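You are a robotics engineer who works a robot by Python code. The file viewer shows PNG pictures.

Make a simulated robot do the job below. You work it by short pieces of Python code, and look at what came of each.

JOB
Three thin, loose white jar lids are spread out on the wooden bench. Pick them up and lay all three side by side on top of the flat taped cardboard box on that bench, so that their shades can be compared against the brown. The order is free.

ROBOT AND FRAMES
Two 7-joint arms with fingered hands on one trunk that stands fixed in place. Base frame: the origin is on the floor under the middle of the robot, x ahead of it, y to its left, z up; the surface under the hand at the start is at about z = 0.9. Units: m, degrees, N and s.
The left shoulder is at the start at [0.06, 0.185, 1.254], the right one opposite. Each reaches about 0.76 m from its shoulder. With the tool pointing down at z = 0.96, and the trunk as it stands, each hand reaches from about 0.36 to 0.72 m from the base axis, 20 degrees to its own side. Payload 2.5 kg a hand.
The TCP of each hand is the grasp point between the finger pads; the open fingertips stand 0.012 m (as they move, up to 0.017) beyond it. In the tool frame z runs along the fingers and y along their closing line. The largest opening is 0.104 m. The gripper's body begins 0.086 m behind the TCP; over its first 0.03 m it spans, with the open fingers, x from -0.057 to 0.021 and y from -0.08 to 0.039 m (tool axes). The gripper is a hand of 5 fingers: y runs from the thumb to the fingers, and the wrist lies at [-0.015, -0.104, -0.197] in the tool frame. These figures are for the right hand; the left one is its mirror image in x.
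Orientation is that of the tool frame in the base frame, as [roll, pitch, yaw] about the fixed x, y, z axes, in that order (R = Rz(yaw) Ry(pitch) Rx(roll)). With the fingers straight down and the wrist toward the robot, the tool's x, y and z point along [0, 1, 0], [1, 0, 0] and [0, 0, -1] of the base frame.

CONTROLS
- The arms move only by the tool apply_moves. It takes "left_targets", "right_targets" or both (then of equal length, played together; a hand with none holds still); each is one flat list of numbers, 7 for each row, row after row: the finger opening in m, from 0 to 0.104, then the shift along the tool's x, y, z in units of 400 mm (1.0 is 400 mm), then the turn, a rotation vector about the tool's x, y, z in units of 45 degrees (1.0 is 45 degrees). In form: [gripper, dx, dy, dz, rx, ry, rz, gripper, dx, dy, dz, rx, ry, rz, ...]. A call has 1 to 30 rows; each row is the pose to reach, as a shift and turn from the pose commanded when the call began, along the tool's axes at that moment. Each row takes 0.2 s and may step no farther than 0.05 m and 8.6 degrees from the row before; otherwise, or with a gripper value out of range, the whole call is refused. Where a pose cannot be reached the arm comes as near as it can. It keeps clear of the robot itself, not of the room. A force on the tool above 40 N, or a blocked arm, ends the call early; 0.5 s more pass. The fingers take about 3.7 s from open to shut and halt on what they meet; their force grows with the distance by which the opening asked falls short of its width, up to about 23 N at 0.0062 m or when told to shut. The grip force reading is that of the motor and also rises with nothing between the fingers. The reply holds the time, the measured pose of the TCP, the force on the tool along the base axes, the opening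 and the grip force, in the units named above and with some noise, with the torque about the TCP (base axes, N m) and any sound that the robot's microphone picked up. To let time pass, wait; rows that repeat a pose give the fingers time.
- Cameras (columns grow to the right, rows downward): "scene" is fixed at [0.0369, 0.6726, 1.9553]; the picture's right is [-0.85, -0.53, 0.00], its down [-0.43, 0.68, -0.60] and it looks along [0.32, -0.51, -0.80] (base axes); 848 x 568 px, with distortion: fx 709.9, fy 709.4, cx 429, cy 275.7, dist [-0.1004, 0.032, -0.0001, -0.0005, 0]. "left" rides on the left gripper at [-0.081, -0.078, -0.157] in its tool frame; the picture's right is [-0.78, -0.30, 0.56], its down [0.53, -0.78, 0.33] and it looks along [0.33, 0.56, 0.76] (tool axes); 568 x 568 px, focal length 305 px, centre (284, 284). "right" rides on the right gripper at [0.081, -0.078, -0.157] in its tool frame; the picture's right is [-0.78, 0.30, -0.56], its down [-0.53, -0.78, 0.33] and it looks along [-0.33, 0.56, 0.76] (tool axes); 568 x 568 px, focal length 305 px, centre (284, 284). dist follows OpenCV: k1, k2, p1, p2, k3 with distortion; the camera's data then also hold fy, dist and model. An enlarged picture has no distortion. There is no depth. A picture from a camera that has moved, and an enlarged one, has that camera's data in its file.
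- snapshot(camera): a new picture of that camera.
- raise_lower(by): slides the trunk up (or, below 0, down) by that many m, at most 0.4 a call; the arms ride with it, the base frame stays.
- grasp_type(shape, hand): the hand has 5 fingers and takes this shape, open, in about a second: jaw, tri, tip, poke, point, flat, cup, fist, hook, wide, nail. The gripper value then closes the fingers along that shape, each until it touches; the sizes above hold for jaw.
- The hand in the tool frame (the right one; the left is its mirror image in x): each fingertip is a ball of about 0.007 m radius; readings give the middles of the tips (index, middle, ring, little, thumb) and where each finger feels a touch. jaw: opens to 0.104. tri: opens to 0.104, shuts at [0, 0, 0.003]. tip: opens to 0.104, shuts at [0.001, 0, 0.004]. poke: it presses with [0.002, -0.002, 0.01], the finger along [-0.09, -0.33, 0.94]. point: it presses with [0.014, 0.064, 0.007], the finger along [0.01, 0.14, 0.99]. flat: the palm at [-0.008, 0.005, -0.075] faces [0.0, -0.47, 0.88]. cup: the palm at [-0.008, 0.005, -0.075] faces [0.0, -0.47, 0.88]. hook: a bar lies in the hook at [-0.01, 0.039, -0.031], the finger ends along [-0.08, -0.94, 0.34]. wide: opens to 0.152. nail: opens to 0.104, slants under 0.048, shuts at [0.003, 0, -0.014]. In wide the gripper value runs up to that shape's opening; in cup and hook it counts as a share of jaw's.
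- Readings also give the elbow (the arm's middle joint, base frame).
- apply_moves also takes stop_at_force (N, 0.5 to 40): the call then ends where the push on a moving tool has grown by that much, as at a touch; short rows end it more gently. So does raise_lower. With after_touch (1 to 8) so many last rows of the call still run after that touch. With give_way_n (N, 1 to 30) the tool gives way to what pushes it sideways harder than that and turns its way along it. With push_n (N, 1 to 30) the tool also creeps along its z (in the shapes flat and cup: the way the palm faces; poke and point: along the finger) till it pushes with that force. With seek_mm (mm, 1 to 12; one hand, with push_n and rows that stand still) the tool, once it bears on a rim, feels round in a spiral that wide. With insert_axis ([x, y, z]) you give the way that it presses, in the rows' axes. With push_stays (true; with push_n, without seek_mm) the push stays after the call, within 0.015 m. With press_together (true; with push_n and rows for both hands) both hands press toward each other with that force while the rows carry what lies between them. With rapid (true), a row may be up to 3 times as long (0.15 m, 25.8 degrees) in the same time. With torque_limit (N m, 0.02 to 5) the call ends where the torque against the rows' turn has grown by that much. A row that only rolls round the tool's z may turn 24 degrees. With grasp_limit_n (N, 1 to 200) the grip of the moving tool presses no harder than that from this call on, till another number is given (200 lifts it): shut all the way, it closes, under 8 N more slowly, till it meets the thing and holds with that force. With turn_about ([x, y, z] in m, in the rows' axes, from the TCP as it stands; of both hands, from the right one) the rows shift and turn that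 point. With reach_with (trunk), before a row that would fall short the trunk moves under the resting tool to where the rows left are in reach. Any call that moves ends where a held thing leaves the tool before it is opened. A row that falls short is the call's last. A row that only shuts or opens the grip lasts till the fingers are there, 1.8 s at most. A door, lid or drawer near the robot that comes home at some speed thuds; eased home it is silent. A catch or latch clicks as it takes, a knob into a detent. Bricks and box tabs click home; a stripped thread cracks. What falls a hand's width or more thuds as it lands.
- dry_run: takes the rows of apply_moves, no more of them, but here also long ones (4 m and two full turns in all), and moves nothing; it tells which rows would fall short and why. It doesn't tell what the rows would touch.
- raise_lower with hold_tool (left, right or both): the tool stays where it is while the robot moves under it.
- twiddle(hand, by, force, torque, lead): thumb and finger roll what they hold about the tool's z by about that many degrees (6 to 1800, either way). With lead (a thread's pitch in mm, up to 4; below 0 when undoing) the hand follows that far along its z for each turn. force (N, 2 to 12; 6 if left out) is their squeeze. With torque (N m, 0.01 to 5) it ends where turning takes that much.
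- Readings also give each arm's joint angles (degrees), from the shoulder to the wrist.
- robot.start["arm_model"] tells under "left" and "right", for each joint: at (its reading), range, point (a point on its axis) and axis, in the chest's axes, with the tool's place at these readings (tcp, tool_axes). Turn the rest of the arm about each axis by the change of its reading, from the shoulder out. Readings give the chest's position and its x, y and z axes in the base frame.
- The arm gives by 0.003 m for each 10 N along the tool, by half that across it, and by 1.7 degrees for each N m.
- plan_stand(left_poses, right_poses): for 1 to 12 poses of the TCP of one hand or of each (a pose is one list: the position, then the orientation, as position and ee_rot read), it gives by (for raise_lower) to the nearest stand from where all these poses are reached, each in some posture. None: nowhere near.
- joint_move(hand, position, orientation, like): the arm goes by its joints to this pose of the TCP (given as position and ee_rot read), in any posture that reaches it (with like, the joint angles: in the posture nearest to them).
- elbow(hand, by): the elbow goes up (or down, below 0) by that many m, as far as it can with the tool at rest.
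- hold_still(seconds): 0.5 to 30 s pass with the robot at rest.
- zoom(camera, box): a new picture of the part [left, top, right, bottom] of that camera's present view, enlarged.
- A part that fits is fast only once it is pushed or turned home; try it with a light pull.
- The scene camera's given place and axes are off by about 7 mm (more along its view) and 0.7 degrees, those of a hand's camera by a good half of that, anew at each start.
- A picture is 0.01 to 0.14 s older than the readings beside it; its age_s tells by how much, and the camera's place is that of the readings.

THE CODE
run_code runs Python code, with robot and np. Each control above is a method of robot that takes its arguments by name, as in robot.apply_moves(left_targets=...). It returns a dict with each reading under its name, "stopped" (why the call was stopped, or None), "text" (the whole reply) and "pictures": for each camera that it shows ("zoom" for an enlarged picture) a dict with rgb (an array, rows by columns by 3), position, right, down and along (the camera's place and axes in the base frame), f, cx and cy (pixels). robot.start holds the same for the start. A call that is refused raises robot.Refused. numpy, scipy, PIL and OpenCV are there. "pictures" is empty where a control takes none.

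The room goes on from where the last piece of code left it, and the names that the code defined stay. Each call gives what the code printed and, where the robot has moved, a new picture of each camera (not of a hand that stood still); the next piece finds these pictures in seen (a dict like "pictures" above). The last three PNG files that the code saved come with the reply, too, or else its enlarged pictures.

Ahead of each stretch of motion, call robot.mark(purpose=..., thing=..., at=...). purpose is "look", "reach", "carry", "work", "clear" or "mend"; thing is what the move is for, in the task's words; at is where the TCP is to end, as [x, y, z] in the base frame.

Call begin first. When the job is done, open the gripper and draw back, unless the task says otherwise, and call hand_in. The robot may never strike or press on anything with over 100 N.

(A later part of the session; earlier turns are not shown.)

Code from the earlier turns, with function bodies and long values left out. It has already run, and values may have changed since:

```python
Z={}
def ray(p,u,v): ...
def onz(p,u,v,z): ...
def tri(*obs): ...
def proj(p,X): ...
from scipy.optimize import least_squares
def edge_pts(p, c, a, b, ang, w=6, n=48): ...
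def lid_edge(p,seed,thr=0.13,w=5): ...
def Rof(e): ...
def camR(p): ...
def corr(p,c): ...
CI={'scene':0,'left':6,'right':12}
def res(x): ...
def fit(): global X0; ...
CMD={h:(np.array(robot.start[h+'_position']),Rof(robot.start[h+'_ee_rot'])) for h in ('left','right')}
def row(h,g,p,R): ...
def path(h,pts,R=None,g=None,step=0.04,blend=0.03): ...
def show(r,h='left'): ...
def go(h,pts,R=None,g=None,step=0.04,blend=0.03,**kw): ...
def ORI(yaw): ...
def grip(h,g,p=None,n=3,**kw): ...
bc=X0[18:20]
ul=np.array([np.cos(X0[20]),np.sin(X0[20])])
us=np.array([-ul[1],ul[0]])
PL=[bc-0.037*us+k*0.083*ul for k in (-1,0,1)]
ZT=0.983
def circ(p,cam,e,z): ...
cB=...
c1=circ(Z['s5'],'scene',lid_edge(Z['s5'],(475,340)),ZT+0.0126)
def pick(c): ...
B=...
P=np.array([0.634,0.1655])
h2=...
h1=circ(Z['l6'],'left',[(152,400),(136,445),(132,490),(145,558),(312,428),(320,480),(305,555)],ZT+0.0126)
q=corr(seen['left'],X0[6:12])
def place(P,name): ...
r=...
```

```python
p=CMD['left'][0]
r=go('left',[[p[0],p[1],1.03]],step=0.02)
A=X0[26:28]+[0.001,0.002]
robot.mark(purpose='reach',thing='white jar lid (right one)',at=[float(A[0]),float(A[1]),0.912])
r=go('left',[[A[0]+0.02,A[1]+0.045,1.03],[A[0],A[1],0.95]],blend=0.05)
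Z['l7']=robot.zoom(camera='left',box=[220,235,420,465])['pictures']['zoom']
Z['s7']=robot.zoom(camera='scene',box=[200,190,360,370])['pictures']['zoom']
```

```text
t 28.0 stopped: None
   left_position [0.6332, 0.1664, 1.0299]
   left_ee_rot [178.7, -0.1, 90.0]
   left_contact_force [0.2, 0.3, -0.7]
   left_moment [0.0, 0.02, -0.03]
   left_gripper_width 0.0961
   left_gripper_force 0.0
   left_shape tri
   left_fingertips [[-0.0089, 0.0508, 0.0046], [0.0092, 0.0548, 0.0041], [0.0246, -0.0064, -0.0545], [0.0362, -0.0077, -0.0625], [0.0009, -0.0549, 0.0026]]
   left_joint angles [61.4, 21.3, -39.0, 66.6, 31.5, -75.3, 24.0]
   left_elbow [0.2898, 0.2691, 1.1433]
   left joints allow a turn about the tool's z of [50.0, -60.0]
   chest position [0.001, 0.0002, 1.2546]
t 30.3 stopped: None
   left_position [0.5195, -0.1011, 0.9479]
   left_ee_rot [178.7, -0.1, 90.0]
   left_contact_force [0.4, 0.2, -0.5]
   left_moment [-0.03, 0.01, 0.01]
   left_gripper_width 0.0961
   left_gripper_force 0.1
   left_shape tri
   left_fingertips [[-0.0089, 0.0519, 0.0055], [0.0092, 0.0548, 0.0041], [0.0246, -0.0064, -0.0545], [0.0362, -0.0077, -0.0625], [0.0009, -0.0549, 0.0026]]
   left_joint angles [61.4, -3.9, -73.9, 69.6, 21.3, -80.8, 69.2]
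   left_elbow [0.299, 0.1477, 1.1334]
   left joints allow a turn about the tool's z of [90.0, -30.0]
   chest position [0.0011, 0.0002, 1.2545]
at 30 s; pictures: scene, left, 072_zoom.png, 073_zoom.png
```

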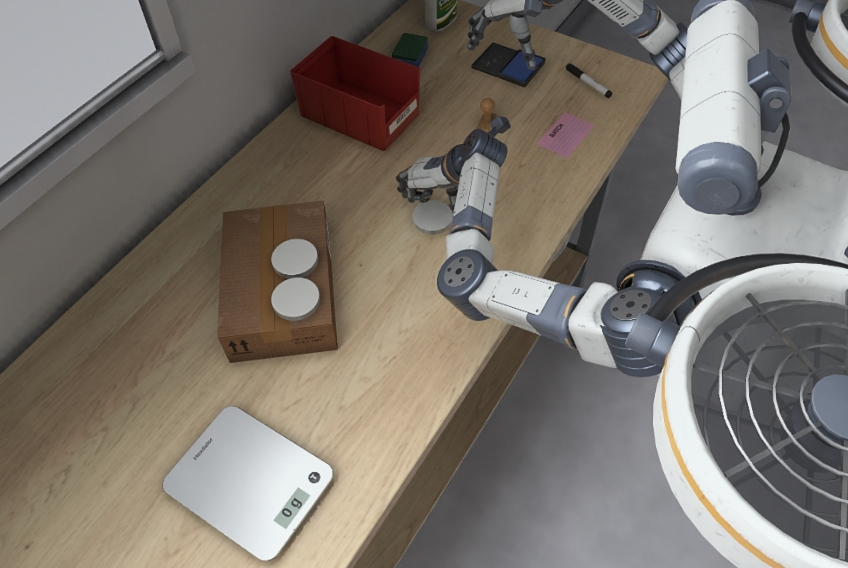

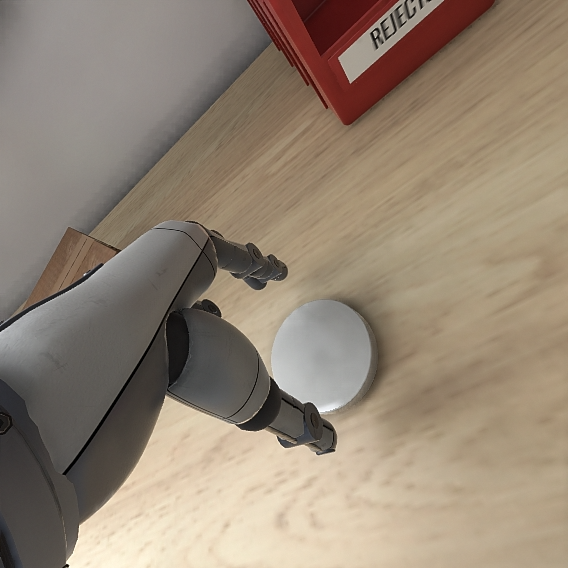

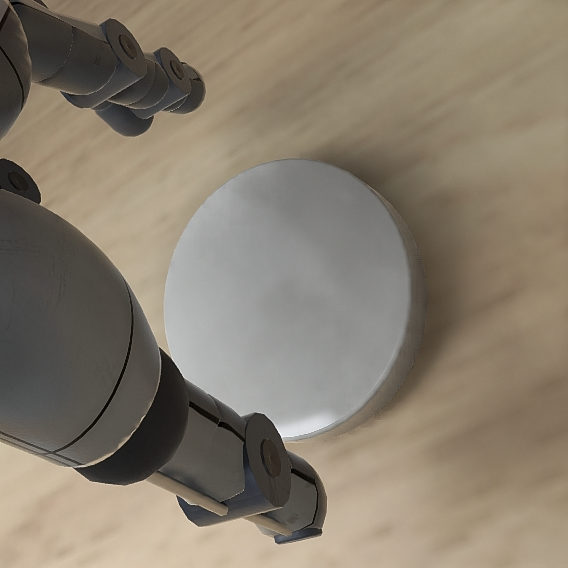

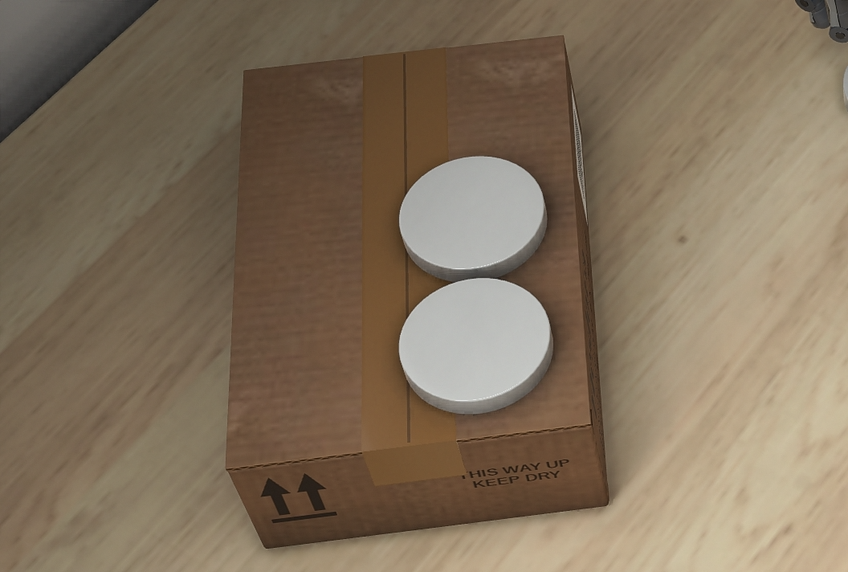

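```python
cA=circ(Z['l7'],'left',[(292,159),(240,173),(195,214),(171,265),(164,310),(170,355),(295,441),(350,417),(393,360),(411,290),(398,228),(358,180)],0.9126)
c2=circ(Z['s7'],'scene',lid_edge(Z['s7'],(472,212)),ZT+0.0126)
print(cA,A,c2,np.linalg.norm(c2[:2]-c1[:2]))
if np.linalg.norm(cA[:2]-A)<0.006:
    A=cA[:2]+[0.0015,0]
    r=pick(A)
    zz=robot.zoom(camera='left',box=[190,245,390,475])
```

```text
[ 0.5181 -0.1031  0.0389] [ 0.5202 -0.1015] [0.6339 0.1643 0.0395] 0.08521231297030624
t 31.3 stopped: None
   left_position [0.5186, -0.1021, 0.9195]
   left_ee_rot [178.7, -0.1, 90.0]
   left_contact_force [-0.3, 0.0, 0.4]
   left_moment [0.0, -0.02, 0.01]
   left_gripper_width 0.0961
   left_gripper_force 0.0
   left_shape tri
   left_fingertips [[-0.0089, 0.0519, 0.0055], [0.0092, 0.0548, 0.0041], [0.0246, -0.0064, -0.0545], [0.0362, -0.0077, -0.0625], [0.0009, -0.0549, 0.0026]]
   left_joint angles [63.4, -3.6, -82.8, 66.4, 25.3, -74.9, 75.0]
   left_elbow [0.3019, 0.1474, 1.1393]
   left joints allow a turn about the tool's z of [90.0, -30.0]
   chest position [0.001, 0.0003, 1.2542]
t 32.6 stopped: None
   left_position [0.5182, -0.1033, 0.9116]
   left_ee_rot [178.7, -0.1, 90.0]
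   left_contact_force [-0.3, 0.2, 1.1]
   left_moment [-0.02, 0.13, -0.03]
   left_gripper_width 0.0961
   left_gripper_force 0.1
   left_shape tri
   left_fingertips [[-0.0089, 0.0519, 0.0055], [0.0092, 0.0548, 0.0041], [0.0246, -0.0064, -0.0545], [0.0362, -0.0077, -0.0625], [0.0006, -0.0548, 0.0027]]
   left_touch [None, None, None, None, [0.0001, -0.0547, 0.0098]]
   left_joint angles [64.6, -3.9, -86.6, 65.0, 27.4, -72.7, 77.4]
   left_elbow [0.3037, 0.1492, 1.1422]
   left joints allow a turn about the tool's z of [90.0, -30.0]
   chest position [0.0003, -0.0, 1.2558]
t 34.1 stopped: None
   left_position [0.5183, -0.1024, 0.912]
   left_ee_rot [179.0, -0.1, 90.1]
   left_contact_force [-0.5, -0.9, 1.9]
   left_moment [-0.03, 0.08, -0.03]
   left_gripper_width 0.0752
   left_gripper_force 7.3
   left_shape tri
   left_fingertips [[-0.0091, 0.0435, 0.0045], [0.009, 0.0434, 0.0039], [0.0239, -0.0074, -0.0625], [0.0359, -0.0085, -0.0673], [-0.0002, -0.0443, 0.003]]
   left_touch [[-0.0057, 0.0391, 0.0054], [0.0094, 0.0392, 0.0028], None, None, [-0.0002, -0.0425, 0.0041]]
   left_joint angles [64.7, -3.8, -86.4, 65.0, 27.7, -72.7, 77.1]
   left_elbow [0.3037, 0.1492, 1.1422]
   left joints allow a turn about the tool's z of [90.0, -30.0]
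   chest position [0.0002, -0.0, 1.2558]
at 34 s; pictures: scene, left, 078_zoom.png
```

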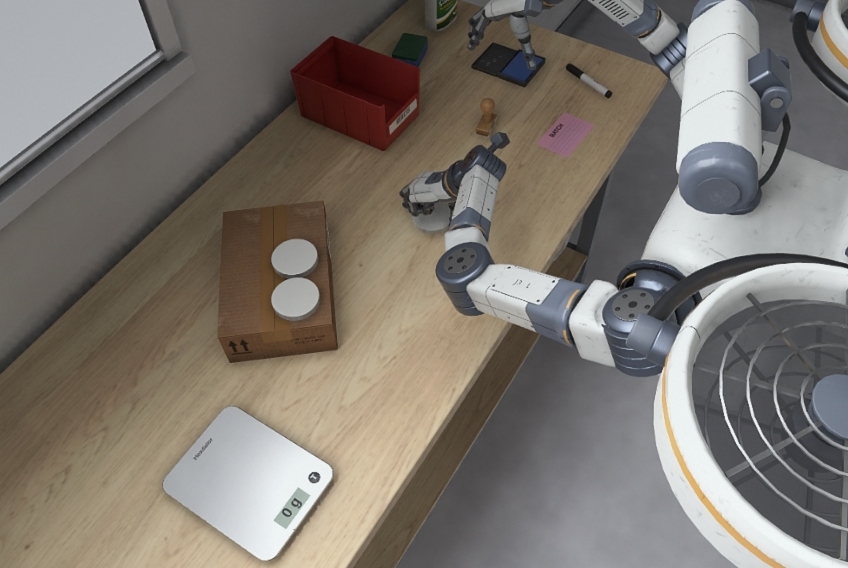

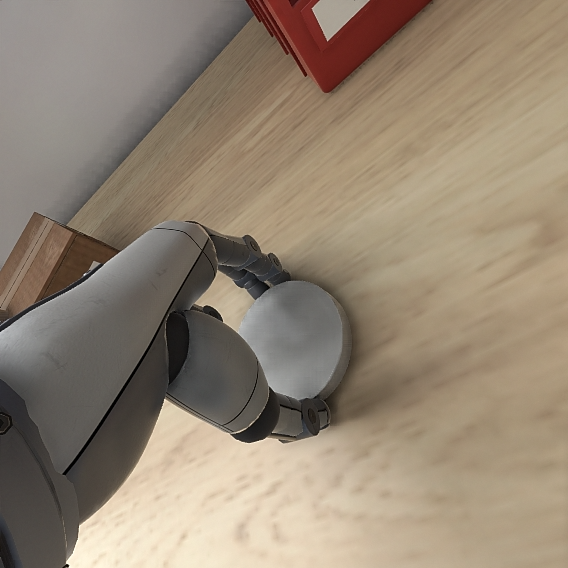

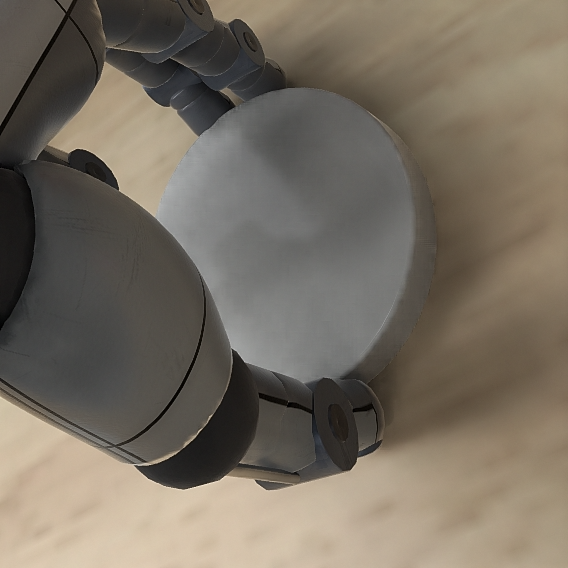

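```python
P=np.array([0.6893,0.0995])
way=[[A[0]+0.025,A[1]+0.03,1.03],[P[0],P[1],1.03],[P[0],P[1],ZT+0.030]]
d=robot.dry_run(left_targets=sum([row('left',.064,w,ORI(0)) for w in way+[[P[0],P[1],0.99]]],[]));print(d['text'])
if d['text'].startswith('every row'):
    robot.mark(purpose='carry',thing='white jar lid (right one) to the cardboard box',at=[float(P[0]),float(P[1]),float(ZT+0.013)])
    r=go('left',[[A[0],A[1],0.94]],step=0.012)
    if not r['stopped'] and r['left_gripper_width']>0.072:
        r=go('left',way,step=0.035,blend=0.04)
    Z['l8']=robot.zoom(camera='left',box=[150,225,410,515])['pictures']['zoom']
    Z['s8']=robot.zoom(camera='scene',box=[200,170,360,370])['pictures']['zoom']
```

```text
every row is in reach
left fingertips at the last pose, as now bent (base frame): [[0.733, 0.091, 0.985], [0.733, 0.109, 0.986], [0.679, 0.125, 1.051], [0.679, 0.136, 1.056], [0.645, 0.1, 0.985]]
t 35.3 stopped: None
   left_position [0.5194, -0.1025, 0.9417]
   left_ee_rot [178.7, -0.2, 90.2]
   left_contact_force [0.1, -0.1, -0.4]
   left_moment [-0.03, 0.02, 0.02]
   left_gripper_width 0.0741
   left_gripper_force 7.8
   left_shape tri
   left_fingertips [[-0.0091, 0.0435, 0.0045], [0.009, 0.0434, 0.0039], [0.0248, -0.0042, -0.0661], [0.0373, -0.0055, -0.0699], [-0.0002, -0.0443, 0.003]]
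   left_touch [[-0.0071, 0.0385, 0.0044], [0.0084, 0.0387, 0.0032], None, None, [0.0, -0.0379, 0.0006]]
   left_joint angles [67.0, -3.0, -84.3, 68.7, 29.1, -76.7, 76.3]
   left_elbow [0.3039, 0.1506, 1.1546]
   left joints allow a turn about the tool's z of [90.0, -30.0]
   chest position [0.0004, -0.0, 1.2558]
t 37.8 stopped: None
   left_position [0.6881, 0.1018, 1.0106]
   left_ee_rot [178.8, 0.0, 90.1]
   left_contact_force [-0.6, -0.4, -1.2]
   left_moment [0.01, 0.01, 0.01]
   left_gripper_width 0.0738
   left_gripper_force 7.9
   left_shape tri
   left_fingertips [[-0.0084, 0.0452, 0.0055], [0.009, 0.0434, 0.0039], [0.0248, -0.0042, -0.0661], [0.0373, -0.0055, -0.0699], [-0.0006, -0.0427, 0.0029]]
   left_touch [[-0.0057, 0.0386, 0.0043], [0.009, 0.0397, 0.0031], None, None, [0.0004, -0.0384, 0.0009]]
   left_joint angles [80.6, 3.8, -70.6, 24.2, 54.5, -53.2, 24.1]
   left_elbow [0.3284, 0.182, 1.2147]
   left joints allow a turn about the tool's z of [10.0, -10.0]
   chest position [0.0001, 0.002, 1.2557]
at 38 s; pictures: scene, left, 083_zoom.png, 084_zoom.png
```

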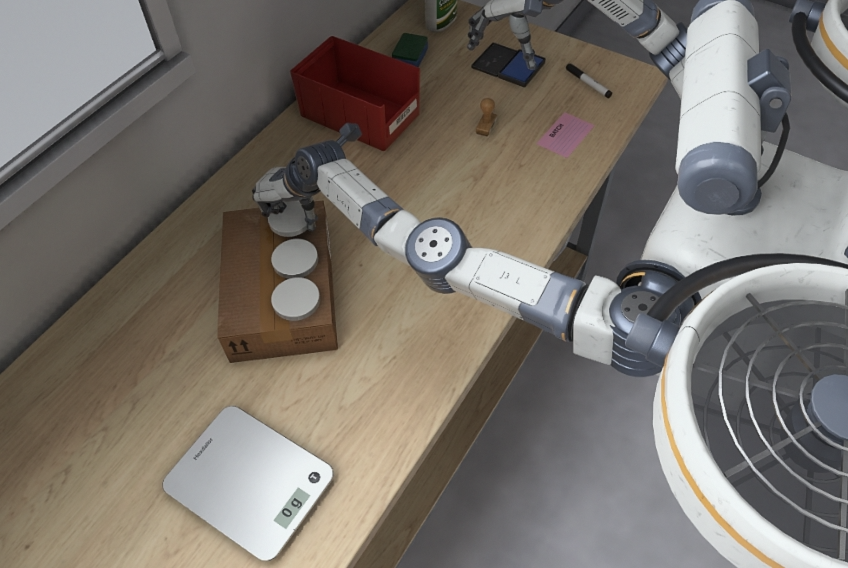

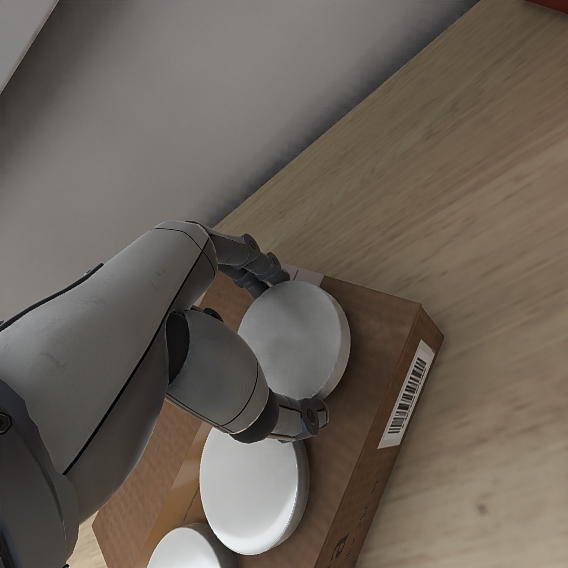

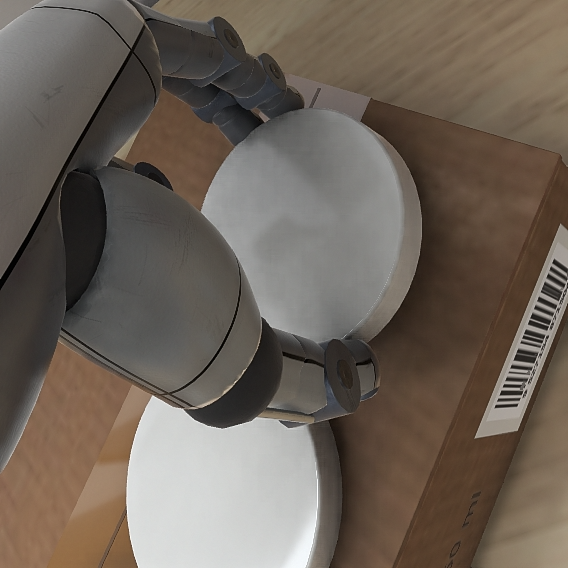

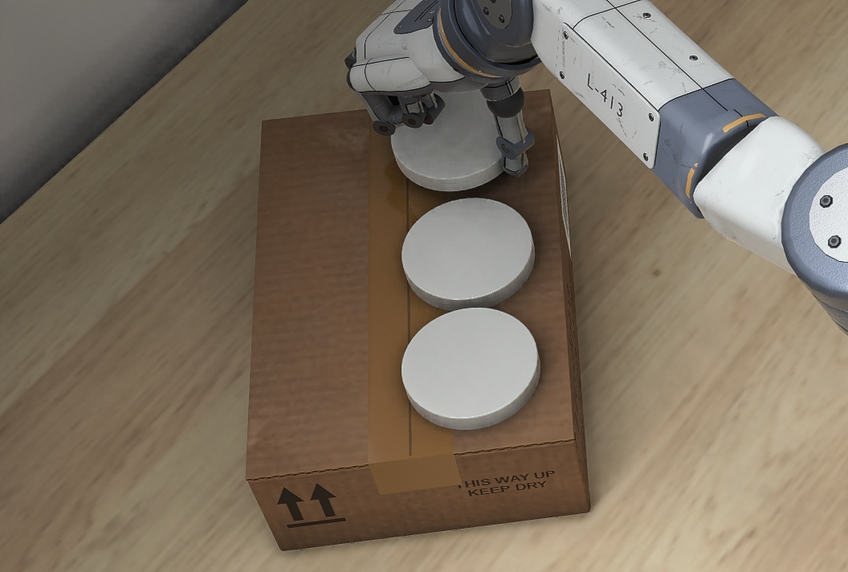

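```python
h3=circ(Z['l8'],'left',[(316,108),(275,118),(232,152),(203,205),(358,121),(388,157),(403,215),(393,275),(368,316)],r['left_position'][2]+0.0005)
h2=circ(Z['l8'],'left',[(152,398),(132,445),(126,497),(135,560),(308,428),(319,490),(309,560)],ZT+0.0126)
q=corr(Z['l8'],X0[6:12]);cn=onz(q,561,153,ZT)[:2]
print(h2,h3,'along',(h3[:2]-h2[:2])@ul,'across',(h3[:2]-h2[:2])@us,'end margin',(cn-h3[:2])@ul-0.039,'side margin',(h3[:2]-cn)@us-0.039)
```

```text
[0.6319 0.1644 0.0389] [0.6874 0.1024 0.0385] along 0.08304905385201253 across 0.0027670898642940937 end margin 0.01358625621132857 side margin 0.019672007533714758
at 38 s; pictures: none, as the robot has not moved
```

```python
P=P+0.0015*ul-0.002*us
r=place(P,'white jar lid (right one) on the box')
zz=robot.zoom(camera='scene',box=[200,170,360,370])
```

```text
t 39.8 stopped: stopped in row 7 (left hand): the force on the tool changed by as much as was asked; the commanded pose now lies on the row's line, as far along as the tool got
   left_position [0.6886, 0.0981, 0.9963]
   left_ee_rot [178.8, -0.1, 90.1]
   left_contact_force [-0.3, -0.7, 0.9]
   left_moment [0.0, 0.04, 0.01]
   left_gripper_width 0.0734
   left_gripper_force 7.9
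   left_shape tri
   left_fingertips [[-0.0078, 0.0446, 0.0055], [0.009, 0.0434, 0.0039], [0.0248, -0.0042, -0.0661], [0.0373, -0.0055, -0.0699], [0.0013, -0.0439, 0.0027]]
   left_touch [[-0.0061, 0.0388, 0.0036], [0.0087, 0.0389, 0.0028], None, None, [0.0008, -0.0379, 0.0011]]
   left_joint angles [79.6, 1.5, -70.2, 20.3, 54.1, -50.8, 23.0]
   left_elbow [0.3284, 0.1752, 1.2132]
   left joints allow a turn about the tool's z of [10.0, -10.0]
   chest position [-0.0002, 0.0018, 1.2556]
t 41.2 stopped: None
   left_position [0.6889, 0.0982, 0.9962]
   left_ee_rot [178.6, -0.1, 90.1]
   left_contact_force [-0.1, 0.4, -0.4]
   left_mean force [0.13, -0.07, 0.0]
   left_moment [0.03, 0.01, 0.01]
   left_gripper_width 0.0956
   left_gripper_force 0.0
   left_shape tri
   left_fingertips [[-0.0088, 0.0536, 0.0042], [0.009, 0.0552, 0.0042], [0.025, -0.0084, -0.0571], [0.0376, -0.0075, -0.062], [-0.0003, -0.0552, 0.0026]]
   left_joint angles [79.6, 1.5, -70.3, 20.4, 54.1, -50.8, 23.1]
   left_elbow [0.3284, 0.1752, 1.2132]
   left joints allow a turn about the tool's z of [10.0, -10.0]
   chest position [-0.0, 0.0019, 1.2557]
at 41 s; pictures: scene, left, 088_zoom.png
```

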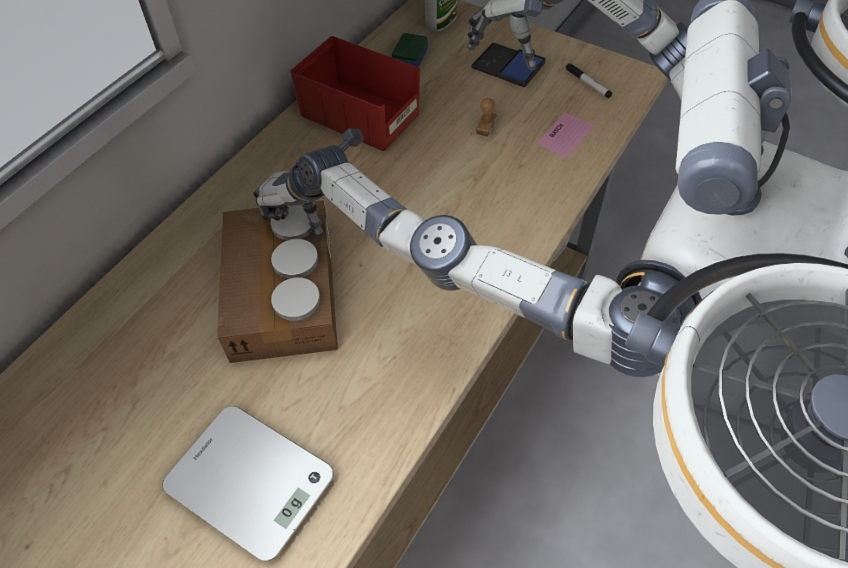

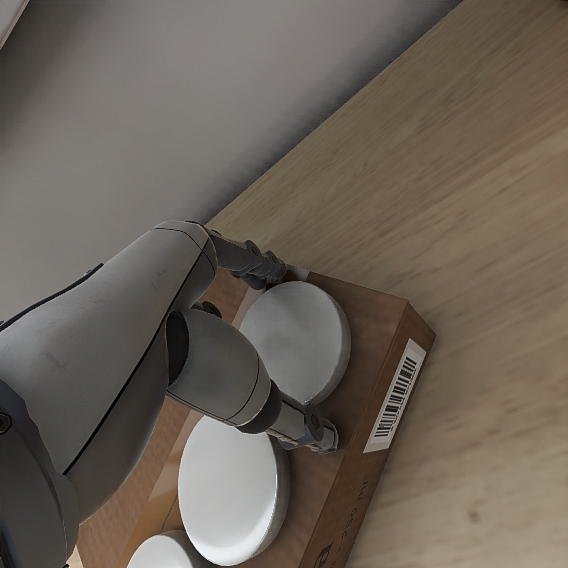

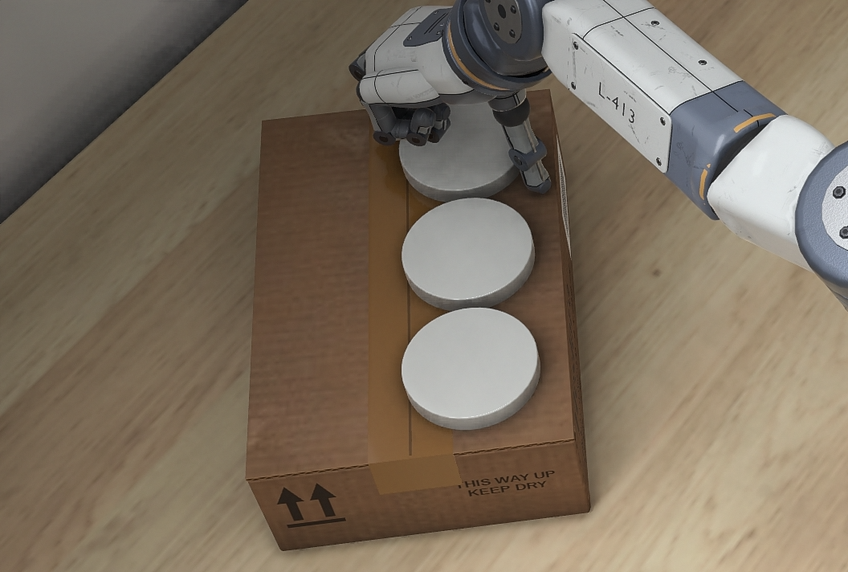

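```python
p=CMD['left'][0];endp=[0.49,0.12,1.11]
robot.mark(purpose='clear',thing='the three white jar lids on the cardboard box',at=endp)
r=go('left',[[p[0],p[1],1.06],endp],step=0.035,blend=0.025)
zz=robot.zoom(camera='scene',box=[200,185,360,370])['pictures']['zoom']
for c in PL:
    s=proj(corr(zz,X0[:6]),[*c,ZT+0.0126])[0]
    k=circ(zz,'scene',edge_pts(zz,s,72,55,0,w=12),ZT+0.0126);print((k[:2]-bc)@ul,(k[:2]-bc)@us,k[2])
```

```text
t 43.7 stopped: None
   left_position [0.4903, 0.1183, 1.11]
   left_ee_rot [178.5, -0.1, 90.1]
   left_contact_force [-0.1, -0.8, 0.2]
   left_moment [0.02, -0.01, 0.0]
   left_gripper_width 0.0956
   left_gripper_force 0.1
   left_shape tri
   left_fingertips [[-0.0085, 0.0536, 0.0051], [0.009, 0.0552, 0.0042], [0.0257, -0.0072, -0.055], [0.0376, -0.0075, -0.062], [-0.0003, -0.0552, 0.0026]]
   left_joint angles [79.5, 42.7, -66.4, 112.0, 53.7, -91.1, 61.5]
   left_elbow [0.2691, 0.3553, 1.2249]
   left joints allow a turn about the tool's z of [140.0, -140.0]
   chest position [-0.0, 0.0019, 1.2554]
-0.08332677817515381 -0.03652016571789833 0.039497562244483336
0.001997338550410783 -0.037273255647486986 0.0394668940439312
0.08737285056280274 -0.0362475605672229 0.0394857019258388
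at 44 s; pictures: scene, left, 091_zoom.png
```

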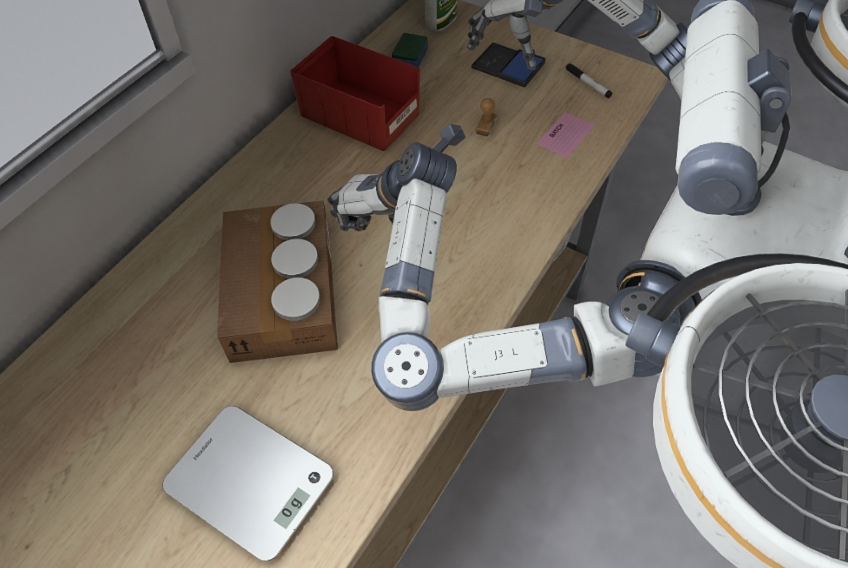

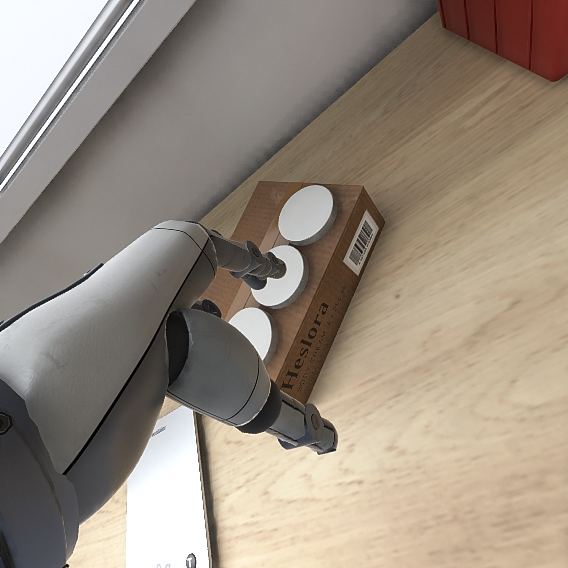

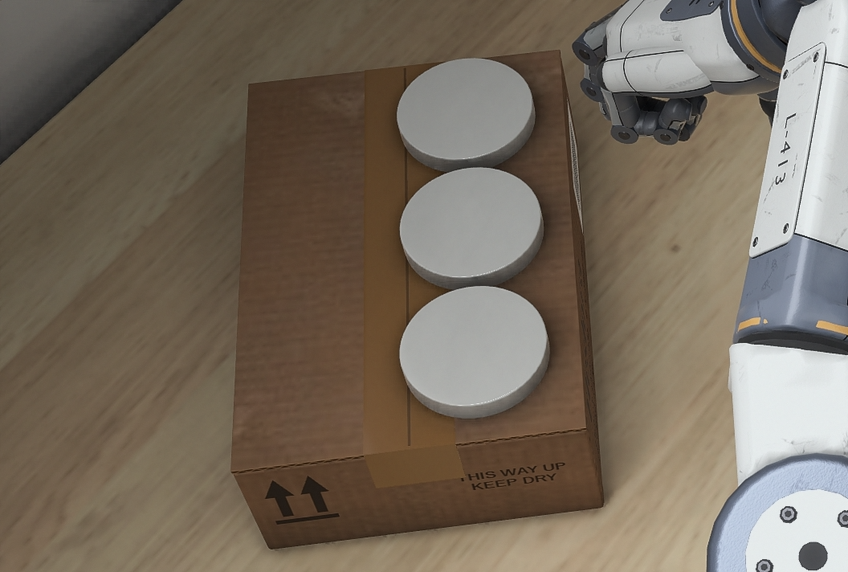

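Request:
hand_in()

```text
Handed in.
```

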